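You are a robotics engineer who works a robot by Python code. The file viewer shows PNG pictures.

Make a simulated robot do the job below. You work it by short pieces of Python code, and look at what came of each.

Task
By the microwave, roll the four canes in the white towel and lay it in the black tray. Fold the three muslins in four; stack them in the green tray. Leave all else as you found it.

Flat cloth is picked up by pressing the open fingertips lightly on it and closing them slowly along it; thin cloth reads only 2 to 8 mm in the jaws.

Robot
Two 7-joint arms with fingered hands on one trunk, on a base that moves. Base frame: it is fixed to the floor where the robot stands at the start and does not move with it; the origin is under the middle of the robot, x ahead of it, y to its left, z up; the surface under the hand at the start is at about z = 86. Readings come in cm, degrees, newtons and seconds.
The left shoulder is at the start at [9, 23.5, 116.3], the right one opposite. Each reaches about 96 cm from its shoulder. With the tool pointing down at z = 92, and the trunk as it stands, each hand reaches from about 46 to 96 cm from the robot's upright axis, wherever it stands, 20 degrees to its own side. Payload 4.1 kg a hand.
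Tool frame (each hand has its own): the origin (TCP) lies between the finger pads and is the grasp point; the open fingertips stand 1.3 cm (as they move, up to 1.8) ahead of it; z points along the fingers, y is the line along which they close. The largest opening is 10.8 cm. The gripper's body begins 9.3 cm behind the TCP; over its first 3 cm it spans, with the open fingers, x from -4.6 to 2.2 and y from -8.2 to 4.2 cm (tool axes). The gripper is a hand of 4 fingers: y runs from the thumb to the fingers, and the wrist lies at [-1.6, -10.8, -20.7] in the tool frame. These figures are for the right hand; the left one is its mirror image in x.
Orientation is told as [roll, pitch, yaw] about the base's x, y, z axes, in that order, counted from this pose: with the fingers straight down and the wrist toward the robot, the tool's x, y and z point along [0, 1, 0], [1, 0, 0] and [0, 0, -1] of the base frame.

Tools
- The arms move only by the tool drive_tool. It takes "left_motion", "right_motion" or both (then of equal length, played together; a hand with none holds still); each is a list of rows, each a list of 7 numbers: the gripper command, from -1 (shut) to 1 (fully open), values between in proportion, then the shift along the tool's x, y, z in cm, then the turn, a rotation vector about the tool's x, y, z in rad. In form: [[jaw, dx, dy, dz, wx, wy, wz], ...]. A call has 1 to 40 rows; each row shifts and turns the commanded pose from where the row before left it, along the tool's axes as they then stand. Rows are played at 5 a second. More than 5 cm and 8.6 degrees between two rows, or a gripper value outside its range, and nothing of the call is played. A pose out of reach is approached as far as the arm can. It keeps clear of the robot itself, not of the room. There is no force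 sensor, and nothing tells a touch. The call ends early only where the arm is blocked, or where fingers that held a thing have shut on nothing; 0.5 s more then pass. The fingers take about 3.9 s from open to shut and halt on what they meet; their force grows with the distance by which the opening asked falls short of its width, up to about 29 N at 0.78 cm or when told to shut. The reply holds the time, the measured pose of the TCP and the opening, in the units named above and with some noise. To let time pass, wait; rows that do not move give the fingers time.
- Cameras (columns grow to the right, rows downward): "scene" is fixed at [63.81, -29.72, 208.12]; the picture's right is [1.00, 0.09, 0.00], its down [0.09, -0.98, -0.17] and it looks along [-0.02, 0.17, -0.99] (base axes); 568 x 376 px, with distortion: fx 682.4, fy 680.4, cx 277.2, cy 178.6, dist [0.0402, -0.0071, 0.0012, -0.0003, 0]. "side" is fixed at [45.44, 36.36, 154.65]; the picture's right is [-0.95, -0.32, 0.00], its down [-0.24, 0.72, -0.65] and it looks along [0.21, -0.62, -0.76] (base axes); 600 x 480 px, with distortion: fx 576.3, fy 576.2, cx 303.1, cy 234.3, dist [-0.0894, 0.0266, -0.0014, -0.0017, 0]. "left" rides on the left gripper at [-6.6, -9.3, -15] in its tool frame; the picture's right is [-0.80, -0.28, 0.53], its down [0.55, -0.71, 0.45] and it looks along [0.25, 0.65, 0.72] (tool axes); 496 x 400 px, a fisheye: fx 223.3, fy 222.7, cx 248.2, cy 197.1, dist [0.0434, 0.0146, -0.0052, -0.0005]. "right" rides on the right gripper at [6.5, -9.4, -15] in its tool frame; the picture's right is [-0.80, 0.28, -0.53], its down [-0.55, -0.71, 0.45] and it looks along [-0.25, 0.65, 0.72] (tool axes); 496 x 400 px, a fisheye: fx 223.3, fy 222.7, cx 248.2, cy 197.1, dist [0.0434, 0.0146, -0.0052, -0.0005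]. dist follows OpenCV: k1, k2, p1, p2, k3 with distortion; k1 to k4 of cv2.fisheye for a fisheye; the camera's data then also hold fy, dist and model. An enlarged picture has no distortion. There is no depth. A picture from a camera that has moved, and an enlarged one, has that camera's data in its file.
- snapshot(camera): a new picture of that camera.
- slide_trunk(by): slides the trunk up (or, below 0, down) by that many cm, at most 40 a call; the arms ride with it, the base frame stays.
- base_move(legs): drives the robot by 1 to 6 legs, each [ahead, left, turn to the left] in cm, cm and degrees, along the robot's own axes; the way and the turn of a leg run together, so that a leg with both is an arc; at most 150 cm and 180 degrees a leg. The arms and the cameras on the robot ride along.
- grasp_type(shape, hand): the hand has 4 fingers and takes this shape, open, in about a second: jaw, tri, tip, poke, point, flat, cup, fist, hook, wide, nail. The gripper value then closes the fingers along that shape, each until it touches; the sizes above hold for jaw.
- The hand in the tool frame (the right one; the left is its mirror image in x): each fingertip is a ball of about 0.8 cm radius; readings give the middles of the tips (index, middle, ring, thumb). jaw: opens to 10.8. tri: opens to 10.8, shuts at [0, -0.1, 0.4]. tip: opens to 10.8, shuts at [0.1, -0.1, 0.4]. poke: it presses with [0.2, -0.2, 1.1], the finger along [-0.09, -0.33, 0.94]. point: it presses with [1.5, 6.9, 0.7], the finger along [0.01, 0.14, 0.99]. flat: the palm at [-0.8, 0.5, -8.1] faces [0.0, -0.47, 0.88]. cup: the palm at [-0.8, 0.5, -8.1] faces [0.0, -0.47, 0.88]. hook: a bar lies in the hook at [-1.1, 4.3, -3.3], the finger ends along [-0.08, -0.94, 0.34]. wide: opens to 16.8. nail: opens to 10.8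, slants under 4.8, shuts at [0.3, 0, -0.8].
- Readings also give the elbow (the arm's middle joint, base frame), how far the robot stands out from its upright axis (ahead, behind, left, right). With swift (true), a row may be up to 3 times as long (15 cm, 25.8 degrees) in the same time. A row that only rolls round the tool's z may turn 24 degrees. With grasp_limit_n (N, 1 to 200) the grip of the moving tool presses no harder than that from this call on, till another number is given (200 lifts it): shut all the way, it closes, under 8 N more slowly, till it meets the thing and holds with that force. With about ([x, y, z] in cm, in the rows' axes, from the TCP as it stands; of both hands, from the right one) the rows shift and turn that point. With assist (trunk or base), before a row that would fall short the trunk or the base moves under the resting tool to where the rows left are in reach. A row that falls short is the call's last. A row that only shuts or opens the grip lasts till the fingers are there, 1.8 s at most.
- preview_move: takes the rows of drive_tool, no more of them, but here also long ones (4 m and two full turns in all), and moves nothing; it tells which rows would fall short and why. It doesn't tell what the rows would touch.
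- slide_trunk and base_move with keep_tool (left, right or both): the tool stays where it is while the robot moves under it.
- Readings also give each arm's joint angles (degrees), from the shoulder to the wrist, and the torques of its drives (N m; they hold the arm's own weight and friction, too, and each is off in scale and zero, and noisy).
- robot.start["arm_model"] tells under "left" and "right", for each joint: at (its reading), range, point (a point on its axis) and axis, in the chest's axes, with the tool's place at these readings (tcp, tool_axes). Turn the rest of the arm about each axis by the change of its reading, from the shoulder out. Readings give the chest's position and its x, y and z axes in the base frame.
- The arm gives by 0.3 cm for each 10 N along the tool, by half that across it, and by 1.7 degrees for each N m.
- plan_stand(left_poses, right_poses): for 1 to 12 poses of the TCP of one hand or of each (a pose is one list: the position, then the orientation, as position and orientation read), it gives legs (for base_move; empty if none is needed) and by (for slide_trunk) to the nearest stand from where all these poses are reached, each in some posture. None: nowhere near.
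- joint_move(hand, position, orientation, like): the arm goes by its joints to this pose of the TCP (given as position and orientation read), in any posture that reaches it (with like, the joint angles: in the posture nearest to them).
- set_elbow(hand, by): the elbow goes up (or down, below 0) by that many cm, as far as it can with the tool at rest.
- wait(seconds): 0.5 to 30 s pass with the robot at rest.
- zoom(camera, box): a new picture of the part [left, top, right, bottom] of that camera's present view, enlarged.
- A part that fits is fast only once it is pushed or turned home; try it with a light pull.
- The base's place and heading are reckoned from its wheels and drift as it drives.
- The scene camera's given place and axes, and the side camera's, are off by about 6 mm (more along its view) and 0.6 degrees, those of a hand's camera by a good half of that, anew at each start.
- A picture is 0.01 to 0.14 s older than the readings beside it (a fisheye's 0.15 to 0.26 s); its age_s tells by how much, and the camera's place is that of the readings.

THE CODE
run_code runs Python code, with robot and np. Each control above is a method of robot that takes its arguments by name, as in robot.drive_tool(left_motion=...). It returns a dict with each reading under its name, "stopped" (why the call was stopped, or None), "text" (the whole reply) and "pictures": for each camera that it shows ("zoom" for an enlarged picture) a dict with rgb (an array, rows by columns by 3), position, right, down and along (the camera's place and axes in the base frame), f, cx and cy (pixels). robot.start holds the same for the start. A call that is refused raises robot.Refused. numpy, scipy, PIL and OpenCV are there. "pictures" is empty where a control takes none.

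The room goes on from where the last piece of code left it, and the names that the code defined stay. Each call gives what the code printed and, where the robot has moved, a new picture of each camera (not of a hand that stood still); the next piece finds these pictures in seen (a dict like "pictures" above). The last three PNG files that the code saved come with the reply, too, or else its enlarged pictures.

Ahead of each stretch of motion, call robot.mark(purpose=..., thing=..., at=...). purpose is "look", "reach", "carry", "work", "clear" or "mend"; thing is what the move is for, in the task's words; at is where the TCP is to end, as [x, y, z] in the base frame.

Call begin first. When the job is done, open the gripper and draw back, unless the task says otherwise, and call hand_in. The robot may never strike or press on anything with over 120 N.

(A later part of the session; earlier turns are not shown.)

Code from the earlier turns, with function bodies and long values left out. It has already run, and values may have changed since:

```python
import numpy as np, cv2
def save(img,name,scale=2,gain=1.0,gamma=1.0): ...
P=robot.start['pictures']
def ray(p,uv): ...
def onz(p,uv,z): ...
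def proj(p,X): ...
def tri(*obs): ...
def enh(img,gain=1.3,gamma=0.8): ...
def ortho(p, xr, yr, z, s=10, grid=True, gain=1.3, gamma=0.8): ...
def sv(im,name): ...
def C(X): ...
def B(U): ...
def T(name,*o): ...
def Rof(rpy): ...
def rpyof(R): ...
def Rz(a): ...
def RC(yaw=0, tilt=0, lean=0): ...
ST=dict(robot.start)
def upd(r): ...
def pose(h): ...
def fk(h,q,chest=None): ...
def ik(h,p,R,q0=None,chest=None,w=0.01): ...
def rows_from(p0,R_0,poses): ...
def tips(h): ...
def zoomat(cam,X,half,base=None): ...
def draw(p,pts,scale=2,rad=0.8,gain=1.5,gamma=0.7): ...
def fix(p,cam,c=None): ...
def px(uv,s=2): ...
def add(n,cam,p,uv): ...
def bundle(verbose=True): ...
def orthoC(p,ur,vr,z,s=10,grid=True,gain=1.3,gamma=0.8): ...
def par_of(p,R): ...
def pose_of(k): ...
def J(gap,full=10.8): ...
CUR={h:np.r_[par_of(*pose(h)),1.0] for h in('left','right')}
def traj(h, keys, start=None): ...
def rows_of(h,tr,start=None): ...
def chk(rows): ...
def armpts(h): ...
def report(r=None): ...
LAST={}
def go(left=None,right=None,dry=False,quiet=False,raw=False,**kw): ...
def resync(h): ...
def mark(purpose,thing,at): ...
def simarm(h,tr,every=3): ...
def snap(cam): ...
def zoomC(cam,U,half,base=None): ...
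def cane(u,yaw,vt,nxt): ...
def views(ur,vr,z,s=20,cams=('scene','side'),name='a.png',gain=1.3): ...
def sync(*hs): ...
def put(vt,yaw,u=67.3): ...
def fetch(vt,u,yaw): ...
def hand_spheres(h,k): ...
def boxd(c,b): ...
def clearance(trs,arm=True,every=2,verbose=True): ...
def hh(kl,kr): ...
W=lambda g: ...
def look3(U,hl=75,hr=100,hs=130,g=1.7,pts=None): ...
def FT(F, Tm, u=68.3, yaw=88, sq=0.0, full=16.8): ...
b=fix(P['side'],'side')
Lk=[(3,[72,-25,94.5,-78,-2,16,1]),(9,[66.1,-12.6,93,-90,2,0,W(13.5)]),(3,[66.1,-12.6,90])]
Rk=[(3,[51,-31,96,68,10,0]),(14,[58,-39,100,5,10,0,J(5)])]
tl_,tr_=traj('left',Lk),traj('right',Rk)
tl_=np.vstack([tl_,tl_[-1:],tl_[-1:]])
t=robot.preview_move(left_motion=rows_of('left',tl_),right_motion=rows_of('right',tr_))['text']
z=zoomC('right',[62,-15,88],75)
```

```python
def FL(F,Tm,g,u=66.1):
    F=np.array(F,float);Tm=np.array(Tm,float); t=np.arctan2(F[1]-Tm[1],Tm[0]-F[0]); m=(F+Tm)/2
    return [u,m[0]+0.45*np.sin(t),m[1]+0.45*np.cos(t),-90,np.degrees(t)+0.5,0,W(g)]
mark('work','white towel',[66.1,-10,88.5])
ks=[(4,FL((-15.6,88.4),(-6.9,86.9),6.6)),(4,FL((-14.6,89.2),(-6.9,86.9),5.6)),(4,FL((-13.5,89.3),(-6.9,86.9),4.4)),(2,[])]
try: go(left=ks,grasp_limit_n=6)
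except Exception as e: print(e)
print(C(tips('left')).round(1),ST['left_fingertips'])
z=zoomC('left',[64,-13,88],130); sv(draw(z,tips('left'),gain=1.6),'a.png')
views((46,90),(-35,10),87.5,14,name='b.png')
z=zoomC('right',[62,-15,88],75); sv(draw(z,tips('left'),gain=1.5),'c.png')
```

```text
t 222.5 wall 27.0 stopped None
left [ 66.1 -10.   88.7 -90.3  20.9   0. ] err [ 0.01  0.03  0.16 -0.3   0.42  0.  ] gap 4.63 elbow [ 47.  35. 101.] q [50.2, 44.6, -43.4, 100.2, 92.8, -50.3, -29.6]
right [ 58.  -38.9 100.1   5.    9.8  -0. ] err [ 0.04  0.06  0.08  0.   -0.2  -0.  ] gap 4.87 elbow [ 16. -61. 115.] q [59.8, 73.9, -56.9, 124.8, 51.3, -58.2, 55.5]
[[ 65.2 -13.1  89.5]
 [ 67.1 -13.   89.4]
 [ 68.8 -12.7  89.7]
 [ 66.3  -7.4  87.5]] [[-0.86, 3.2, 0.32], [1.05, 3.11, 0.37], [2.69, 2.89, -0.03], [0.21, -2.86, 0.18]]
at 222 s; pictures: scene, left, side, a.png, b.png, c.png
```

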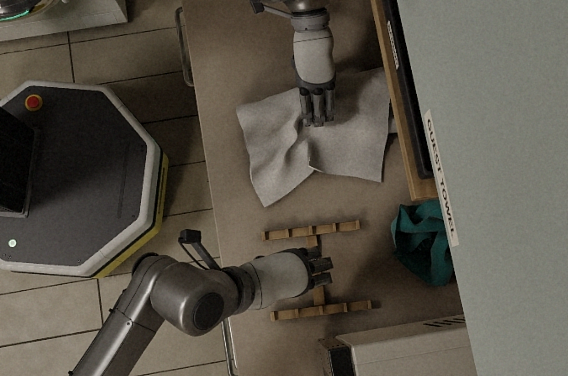

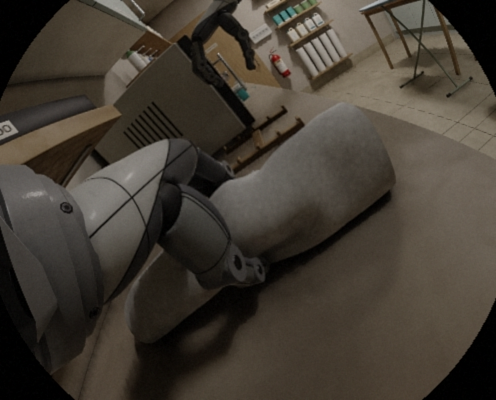

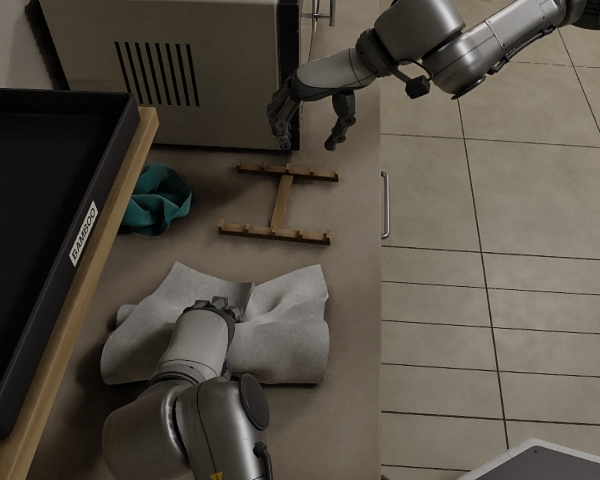

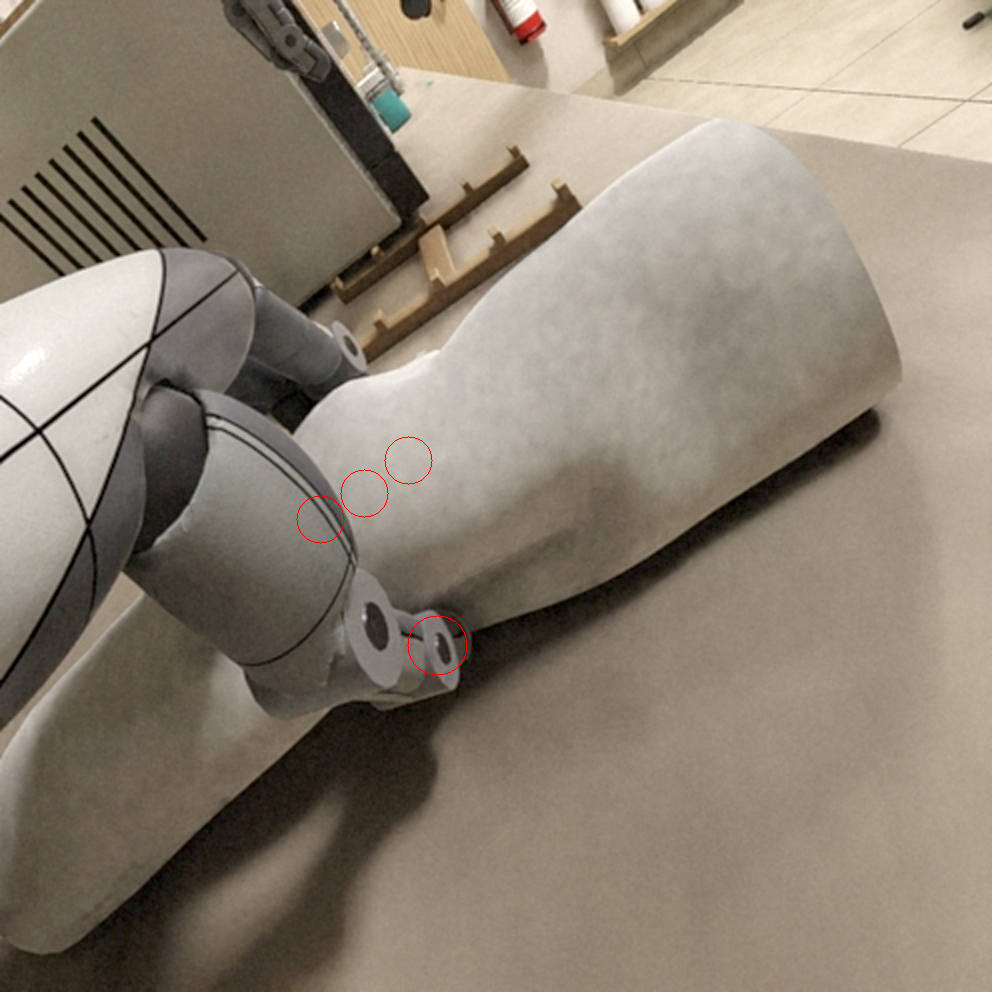

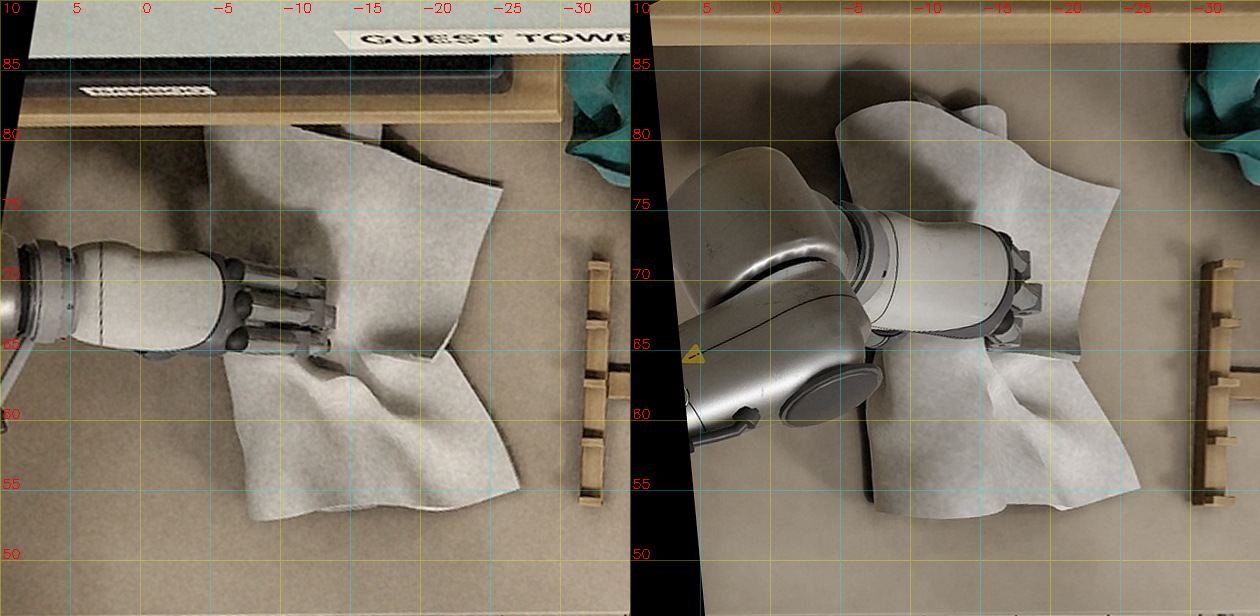

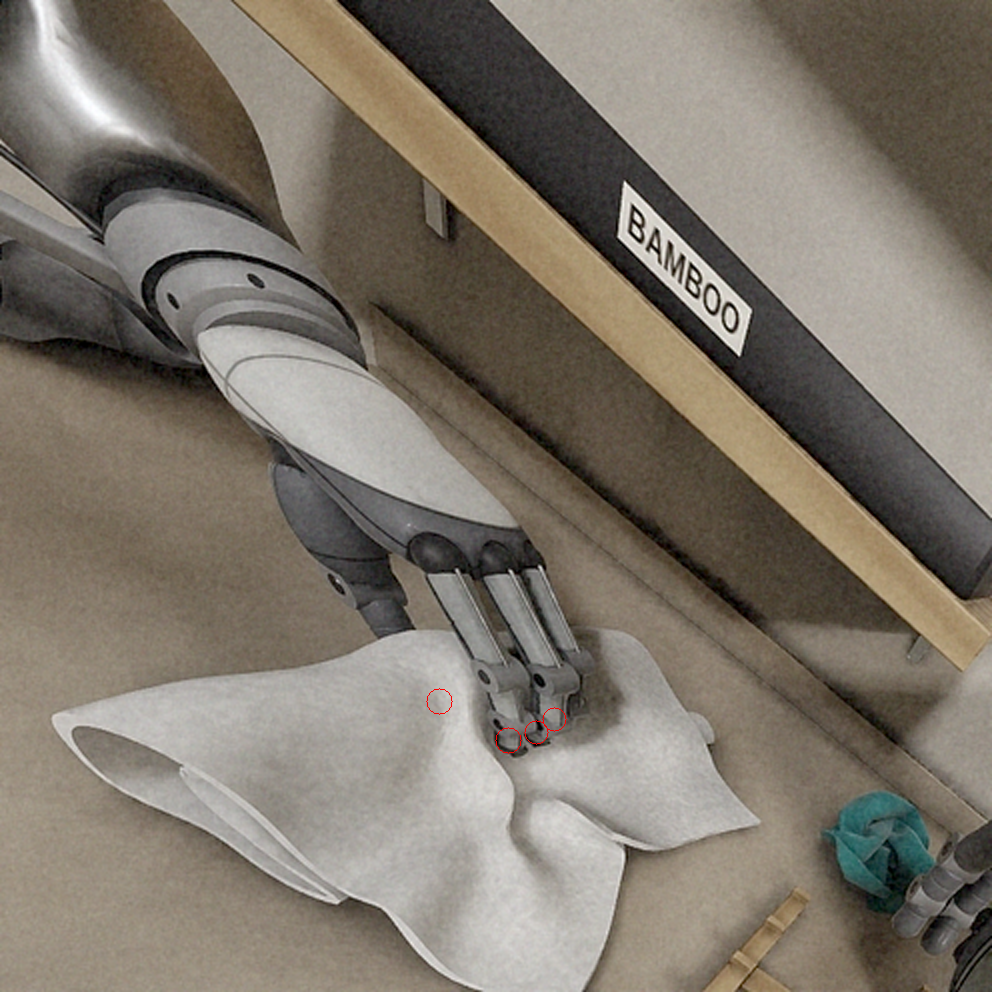

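```python
mark('carry','white towel',[66.1,-10,92])
try:
    go(left=[(4,[66.1,-10.0,88.5,None,None,None,W(2.0)])],grasp_limit_n=15)
    print(C(tips('left')).round(1),ST['left_fingertips'])
    if ST['left_finger_gap']>3.2:
        go(left=[(5,[66.1,-10.3,92.5])])
except Exception as e: print(e)
print(C(tips('left')).round(1),ST['left_fingertips'])
z=zoomC('left',[64,-13,90],130); sv(draw(z,tips('left'),gain=1.6),'a.png')
views((46,90),(-35,10),89.5,14,name='b.png')
z=zoomC('right',[62,-15,90],75); sv(draw(z,tips('left'),gain=1.5),'c.png')
```

```text
t 223.8 wall 10.5 stopped None
left [ 66.2  -9.9  89.  -90.3  21.1   0.3] err [ 0.06  0.1   0.48 -0.3   0.62  0.3 ] gap 3.79 elbow [ 47.  35. 101.] q [50.3, 44.8, -43.2, 100.3, 92.9, -50.3, -29.6]
right [ 58.  -38.9 100.1   5.    9.9   0. ] err [ 0.01  0.1   0.1   0.   -0.1   0.  ] gap 4.87 elbow [ 16. -61. 115.] q [59.8, 73.8, -56.9, 124.7, 51.3, -58.2, 55.5]
[[ 65.3 -12.7  89.7]
 [ 67.2 -12.6  89.5]
 [ 69.  -12.2  89.8]
 [ 66.3  -8.   88.1]] [[-0.81, 2.87, 0.35], [1.07, 2.65, 0.47], [2.83, 2.45, 0.14], [0.09, -2.1, 0.14]]
t 225.3 wall 11.2 stopped None
left [ 66.1 -10.2  92.4 -90.2  20.5  -0.1] err [ 0.01  0.07 -0.06 -0.2   0.02 -0.1 ] gap 2.47 elbow [ 48.  35. 103.] q [53.5, 46.2, -43.1, 101.9, 93.8, -51.6, -25.7]
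right [ 58.1 -38.9 100.1   5.    9.8  -0. ] err [ 0.07  0.07  0.08  0.   -0.2  -0.  ] gap 4.87 elbow [ 16. -61. 115.] q [59.8, 73.9, -56.8, 124.9, 51.3, -58.3, 55.6]
[[ 65.3 -12.2  92.8]
 [ 67.1 -12.   92.8]
 [ 68.9 -12.   93. ]
 [ 66.   -9.2  91.9]] [[-0.83, 1.96, 0.34], [1.01, 1.76, 0.32], [2.82, 1.89, 0.08], [-0.09, -1.18, 0.11]]
at 226 s; pictures: scene, left, side, a.png, b.png, c.png
```

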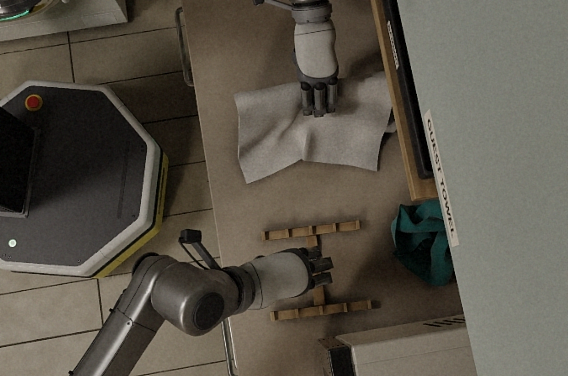

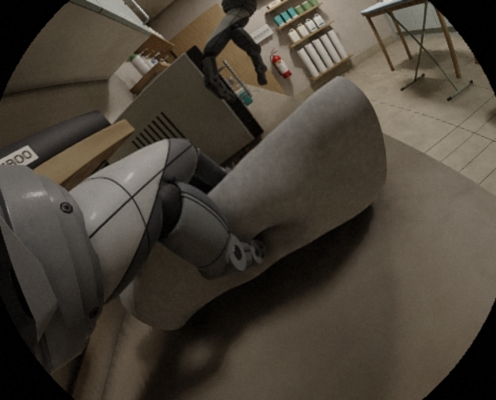

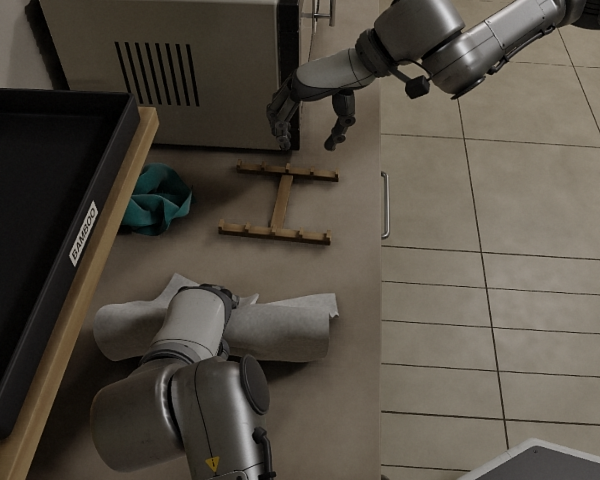

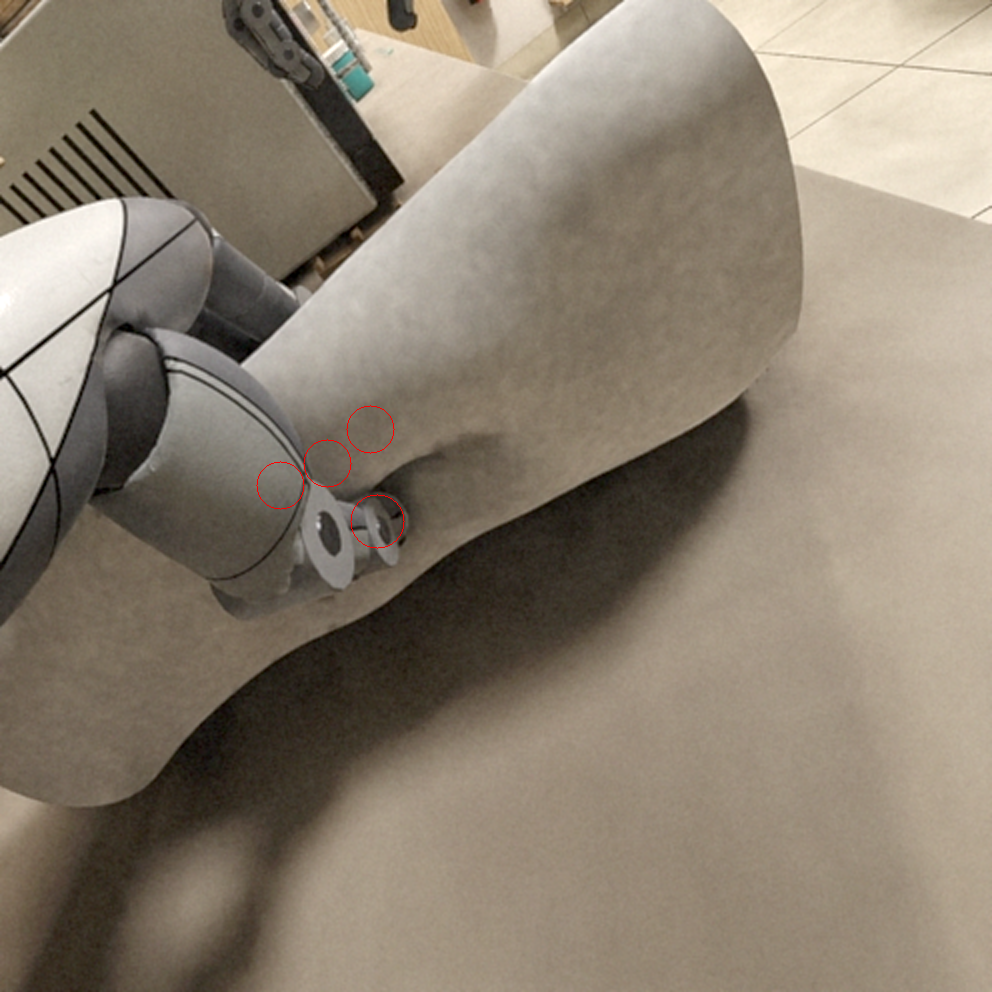

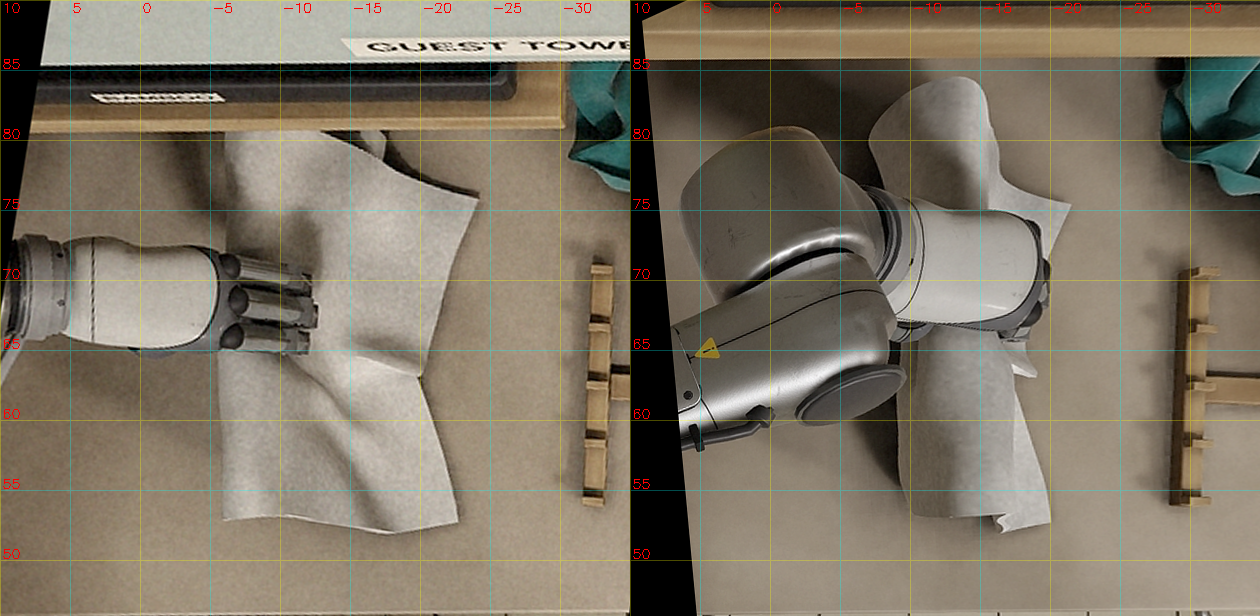

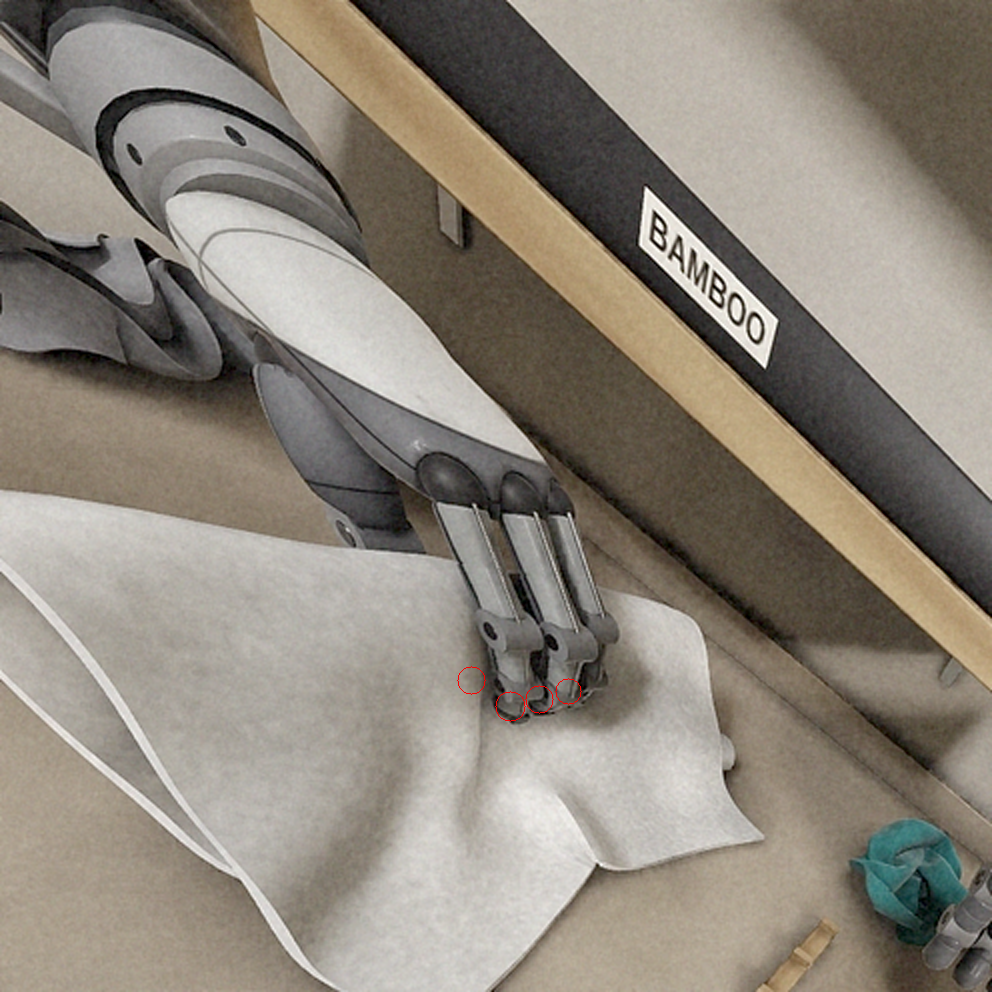

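```python
z=zoomC('right',[55,-13,89],60); sv(draw(z,tips('left'),gain=1.5),'c.png'); LAST['zr']=z
z=zoomC('side',[68,-11,90],140); sv(draw(z,tips('left'),gain=1.6),'a.png')
z=zoomC('scene',[67,-12,90],95); sv(draw(z,tips('left'),gain=1.5),'b.png')
```

```text
at 226 s; pictures: c.png, a.png, b.png
```

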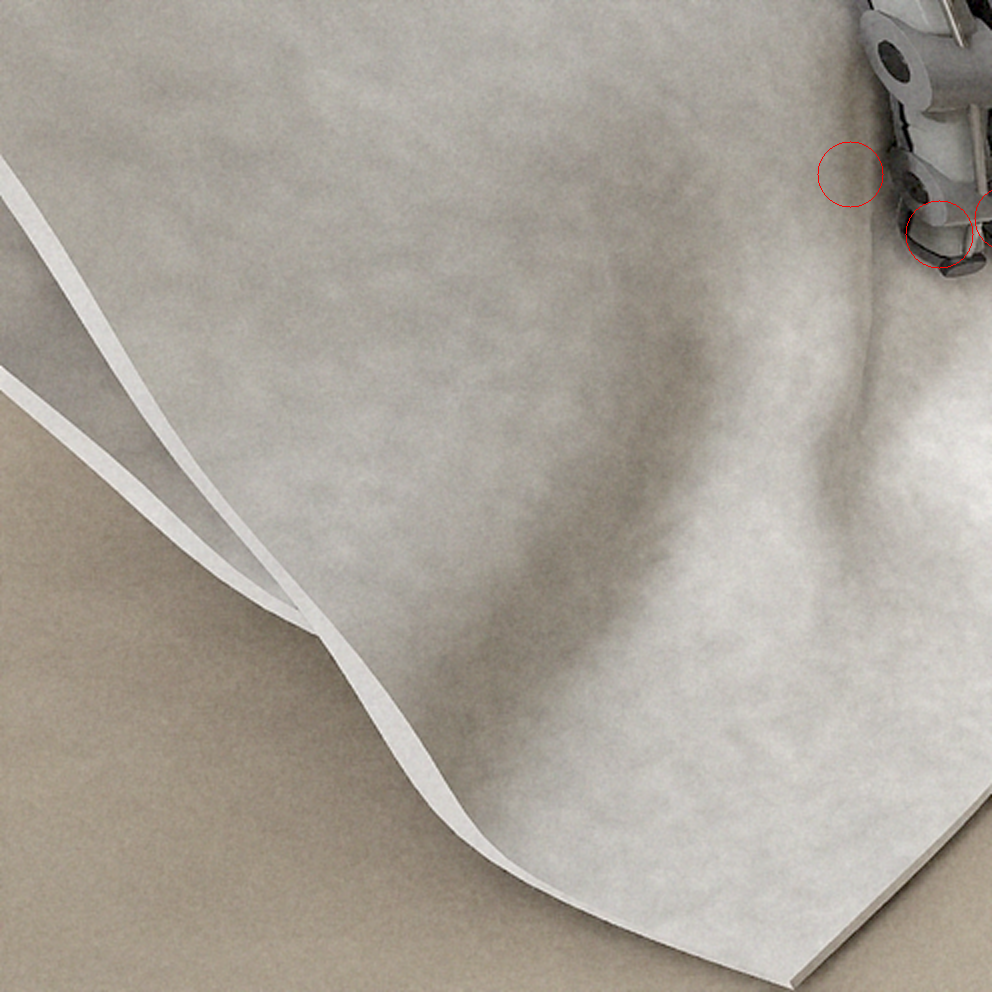

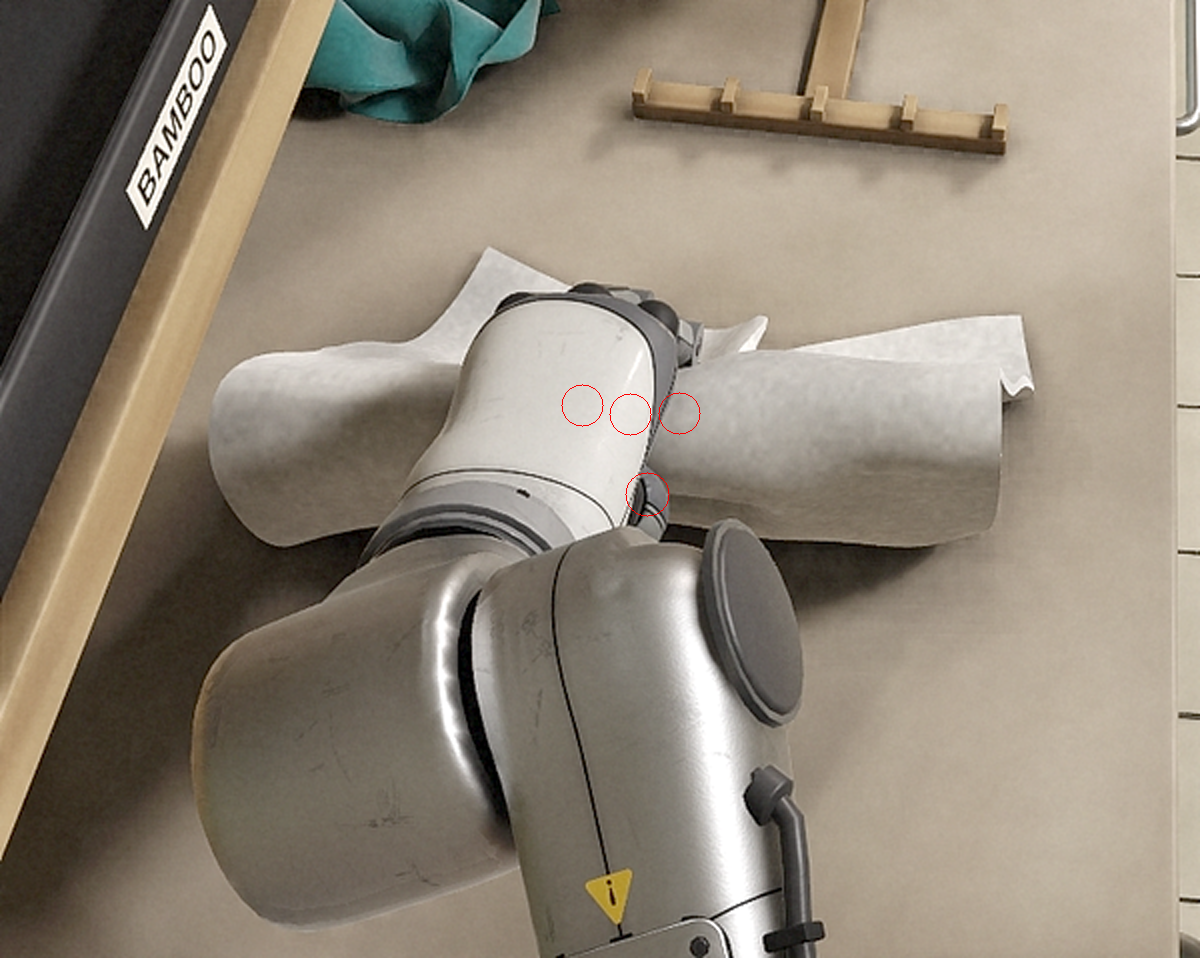

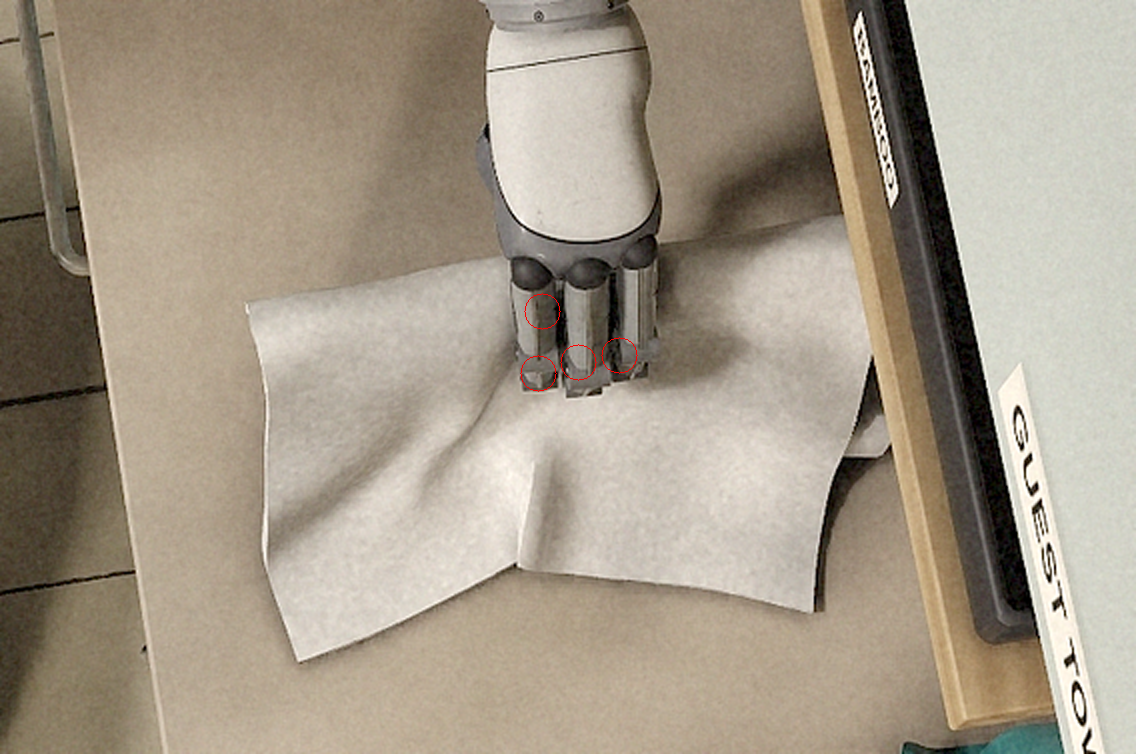

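```python
za=zoomC('side',[68,-11,90],140); zb=zoomC('scene',[67,-12,90],95)
T('crest end',(za,px((764,318))),(zb,px((520,566))))
T('far corner',(za,px((487,248))),(zb,px((815,611))))
T('near corner',(za,px((1022,316))),(zb,px((299,661))))
z=zoomC('right',[64,-18,88],50); sv(draw(z,tips('left'),gain=1.5),'c.png'); LAST['zr']=z
```

```text
crest end [66.26 -4.19 88.28] ctr [ 63.38 -19.76  88.28] [0.03, 0.03]
far corner [79.92 -4.82 86.38] ctr [ 76.5  -23.61  86.38] [0.0, 0.0]
near corner [56.45 -9.05 86.36] ctr [ 52.7  -22.16  86.36] [0.06, 0.06]
at 226 s; pictures: c.png
```

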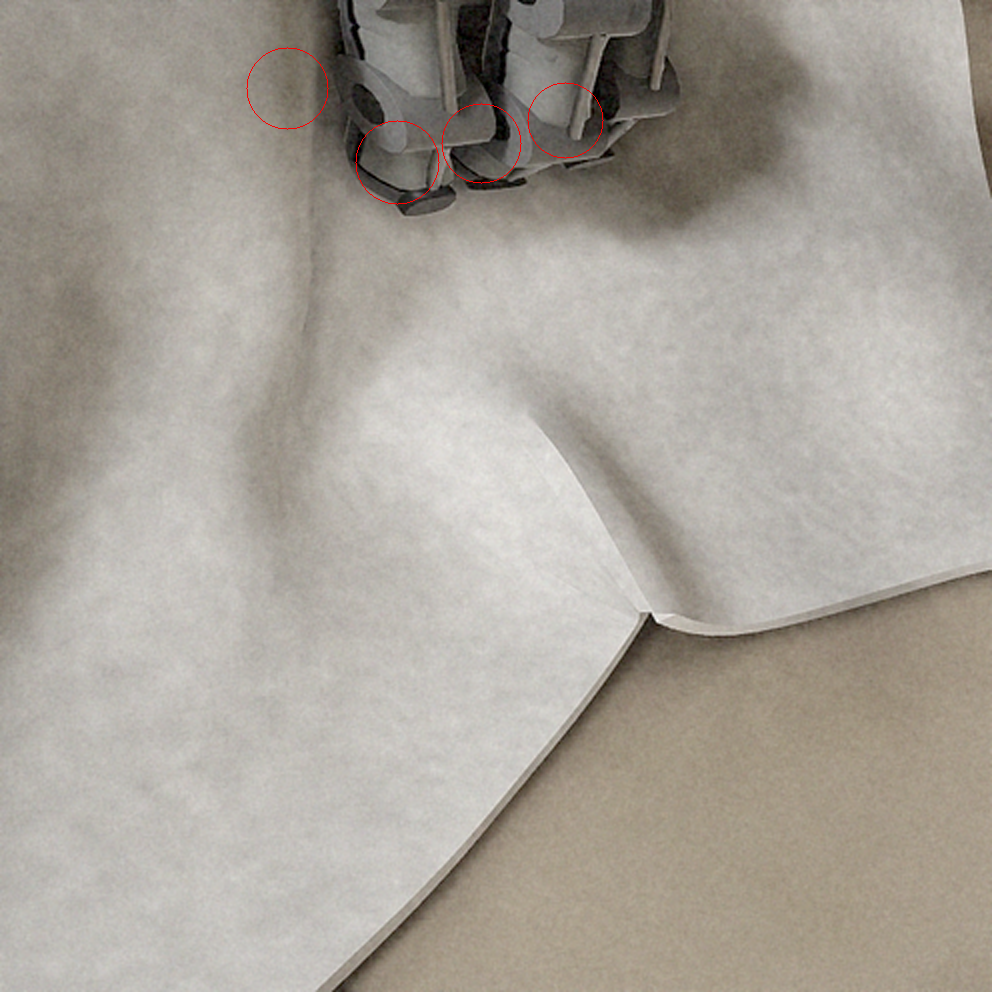

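```python
sync('left','right'); CUR['left'][6]=W(2.0); CUR['right'][6]=J(5)
Lk=[(4,[66.1,-9.3,89.4,-90,22,0]),(6,[66.1,-10.4,89.9,-90,22,0,W(5.2)]),(2,[]),(5,[66.1,-6.5,96,-90,15,0,W(6.5)])]
Rk=[(6,[60,-33,98,3,6,0]),(11,[63.7,-23,93,0,1.5,0,J(6)])]
tl_,tr_=traj('left',Lk),traj('right',Rk); clearance({'left':tl_,'right':tr_},every=1)
mark('mend','white towel',[66.1,-9.3,89.4])
try: go(left=Lk,right=Rk,grasp_limit_n=15)
except Exception as e: print(e)
z=zoomC('left',[64,-13,88],130); sv(draw(z,tips('left'),gain=1.6),'a.png')
views((46,90),(-35,10),87.5,14,name='b.png')
z=zoomC('right',[62,-15,88],130); sv(draw(z,tips('right'),gain=1.5),'c.png'); LAST['zr']=z
```

```text
close: {('left', 'shelf'): (3.1, 0, 9), ('left', 'btray'): (3.7, 16, 9), ('left', 'orange'): (3.7, 3, 12)} hands (11.8, 14, (np.int64(4), np.int64(5)))
t 230.6 wall 24.5 stopped None
left [ 66.1  -6.6  95.9 -89.8  15.4  -0.1] err [ 0.   -0.07 -0.06  0.2   0.4  -0.1 ] gap 6.53 elbow [ 48.  37. 106.] q [56.4, 51.0, -41.7, 104.7, 95.4, -57.7, -21.9]
right [ 63.6 -23.2  93.   -0.1   1.5  -0. ] err [-0.05 -0.18 -0.03 -0.1  -0.   -0.  ] gap 6.0 elbow [ 31. -51. 110.] q [68.1, 46.5, -67.0, 114.0, 44.1, -76.0, 69.8]
at 231 s; pictures: scene, right, left, side, a.png, b.png, c.png
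```

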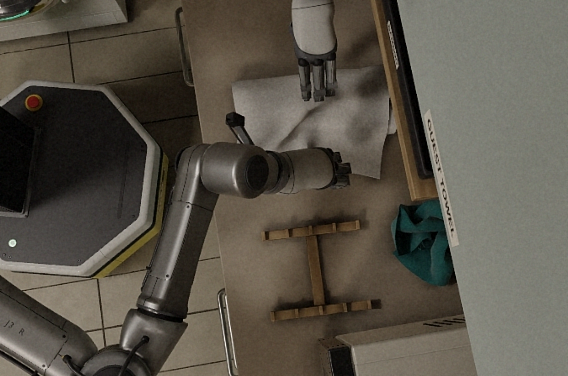

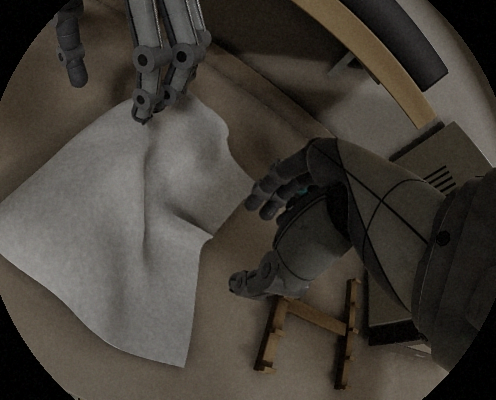

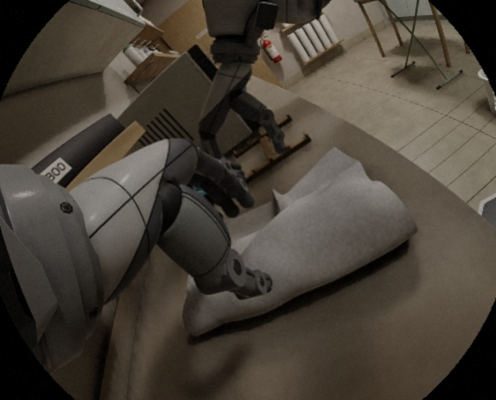

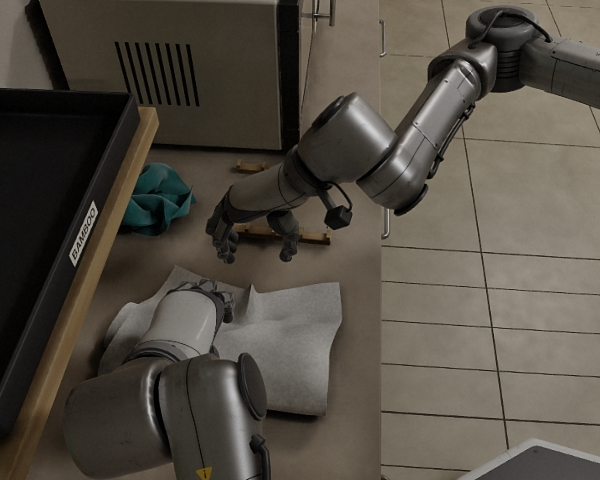

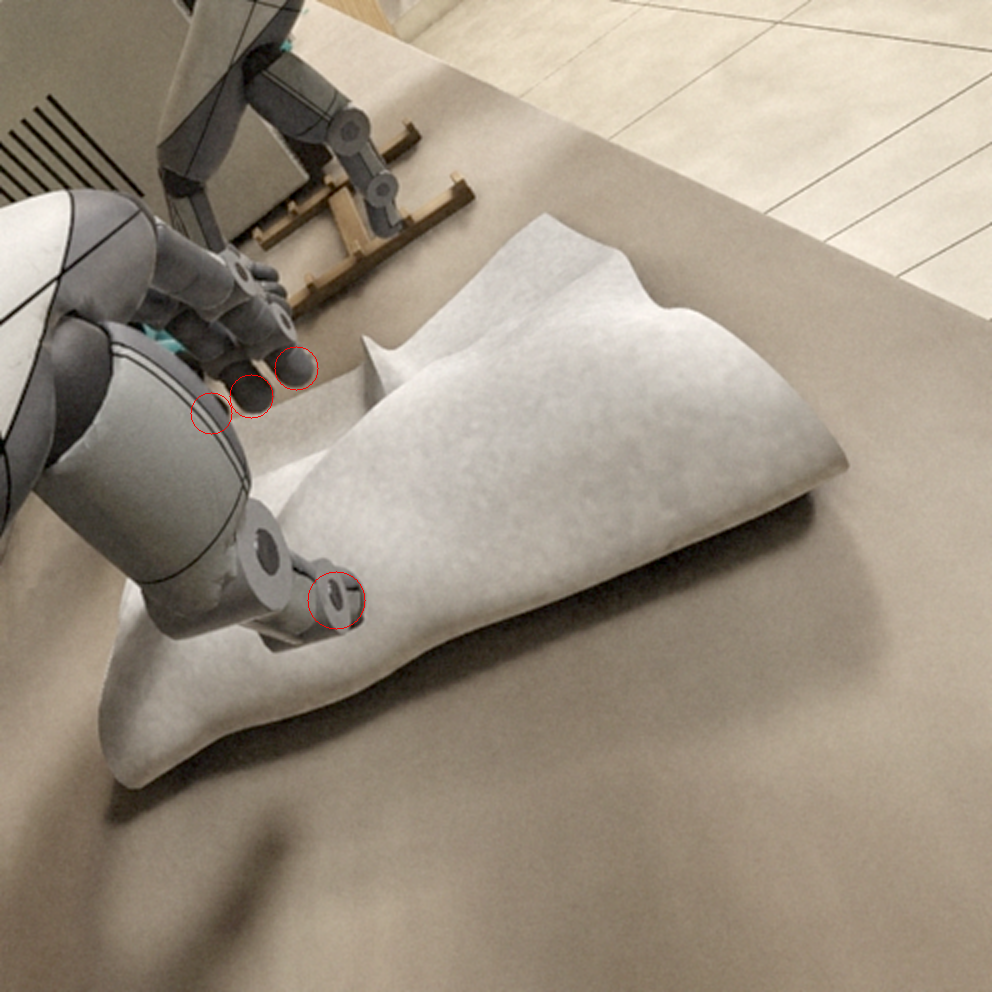

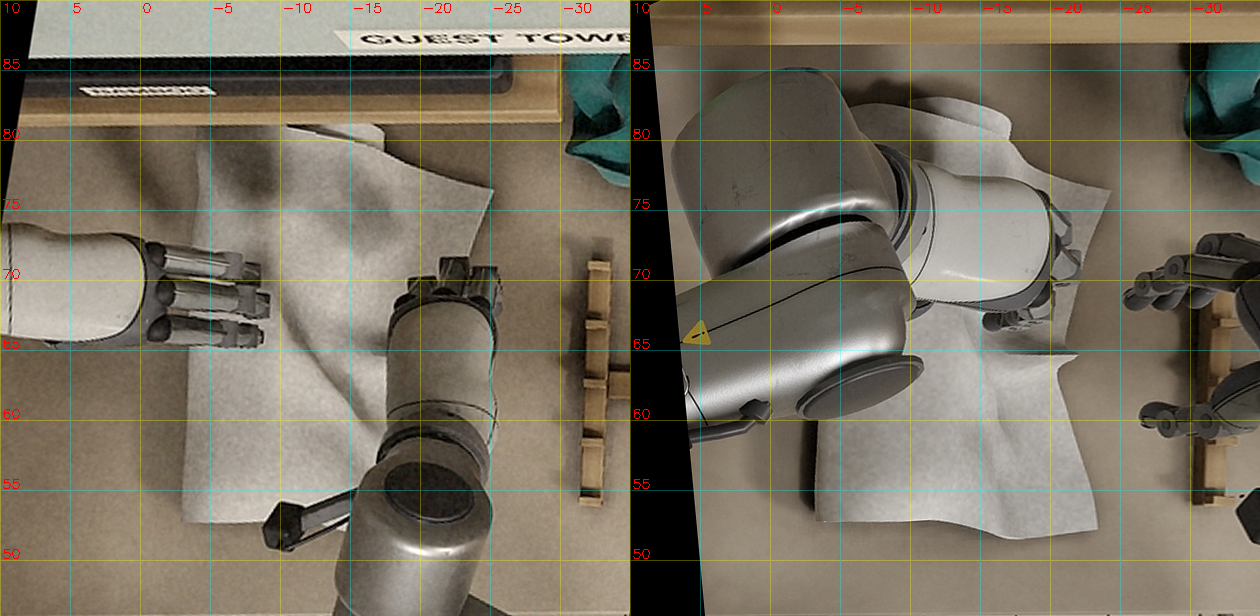

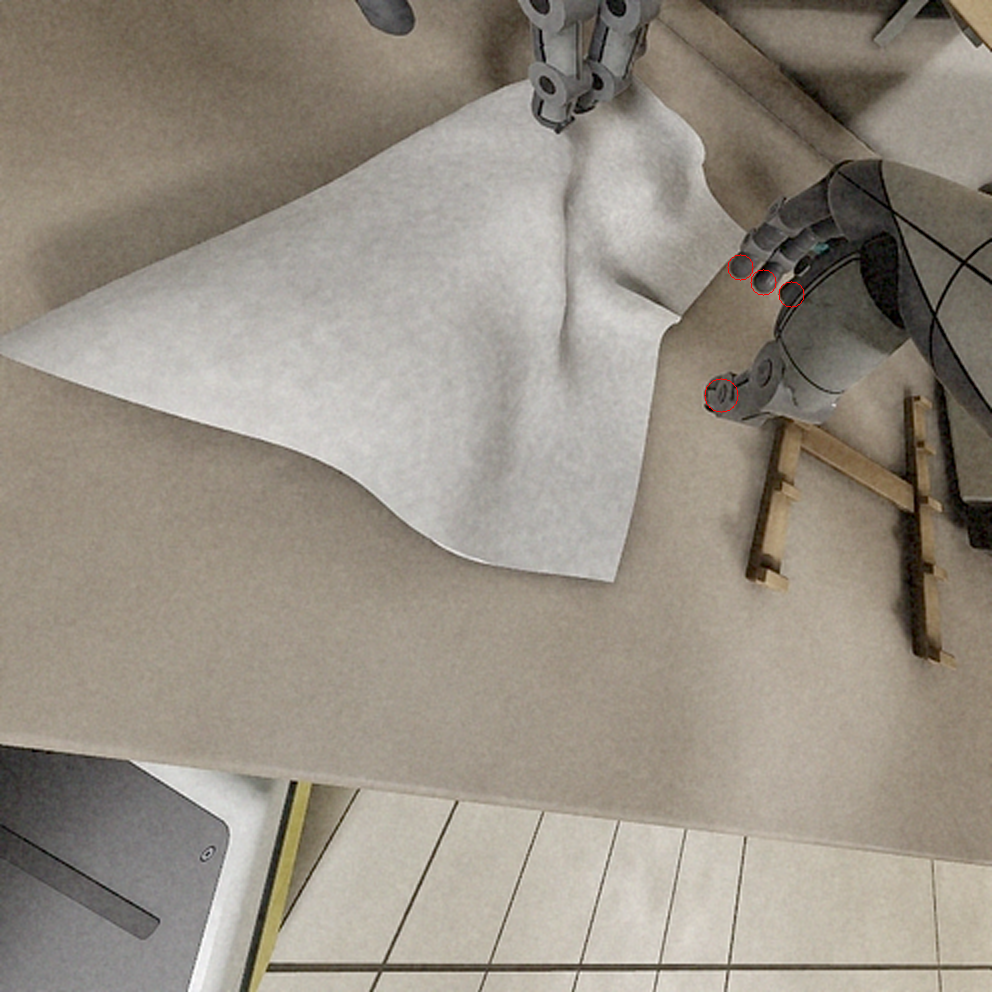

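```python
z=zoomC('right',[63,-19,87],95); sv(orthoC(z,(50,80),(-28,-8),86.4,30,gain=1.5),'c.png')
z=zoomC('side',[62,-19,87],75); sv(orthoC(z,(50,80),(-28,-8),86.4,30,gain=1.5),'a.png')
```

```text
at 231 s; pictures: c.png, a.png
```

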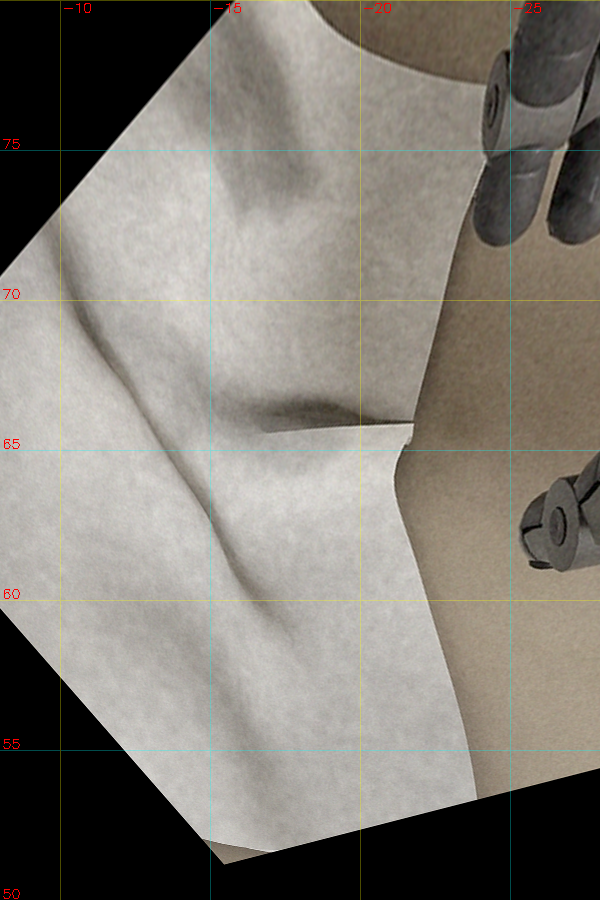

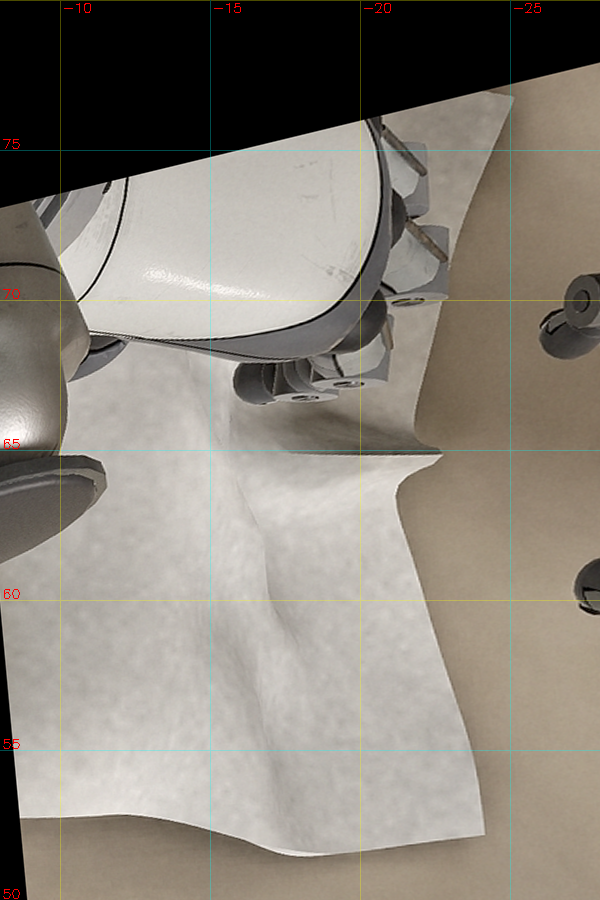

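```python
sync('right'); CUR['right'][6]=J(6)
Rk=[(5,[64.4,-20.6,88.6,0,1,0,J(6.6)]),(2,[64.4,-20.6,87.25]),(12,[66.0,-27.2,87.25,0,1,0,J(10.0)]),(1,[]),(3,[65.5,-27.4,90.5])]
tr_=traj('right',Rk); clearance({'right':tr_},every=1)
mark('mend','white towel',[66,-27.2,87.25])
try: go(right=Rk,grasp_limit_n=200)
except Exception as e: print(e)
z=zoomC('left',[64,-13,88],130); sv(draw(z,tips('left'),gain=1.6),'a.png')
views((46,90),(-35,10),87.5,14,name='b.png')
z=zoomC('right',[62,-17,88],140); sv(draw(z,tips('right'),gain=1.5),'c.png'); LAST['zr']=z
```

```text
close: {} hands (9.7, 4, (np.int64(4), np.int64(10)))
t 235.6 wall 21.4 stopped None
left [ 66.1  -6.5  96.  -89.8  15.4   0. ] err [ 0.02 -0.05 -0.02  0.2   0.4   0.  ] gap 6.53 elbow [ 48.  37. 106.] q [56.4, 51.0, -41.7, 104.7, 95.4, -57.6, -21.9]
right [ 65.6 -27.3  90.5   0.    1.4   0. ] err [0.06 0.06 0.01 0.   0.4  0.  ] gap 9.94 elbow [ 29. -52. 109.] q [65.5, 48.5, -67.2, 108.9, 44.0, -69.8, 64.7]
at 236 s; pictures: scene, right, side, a.png, b.png, c.png
```

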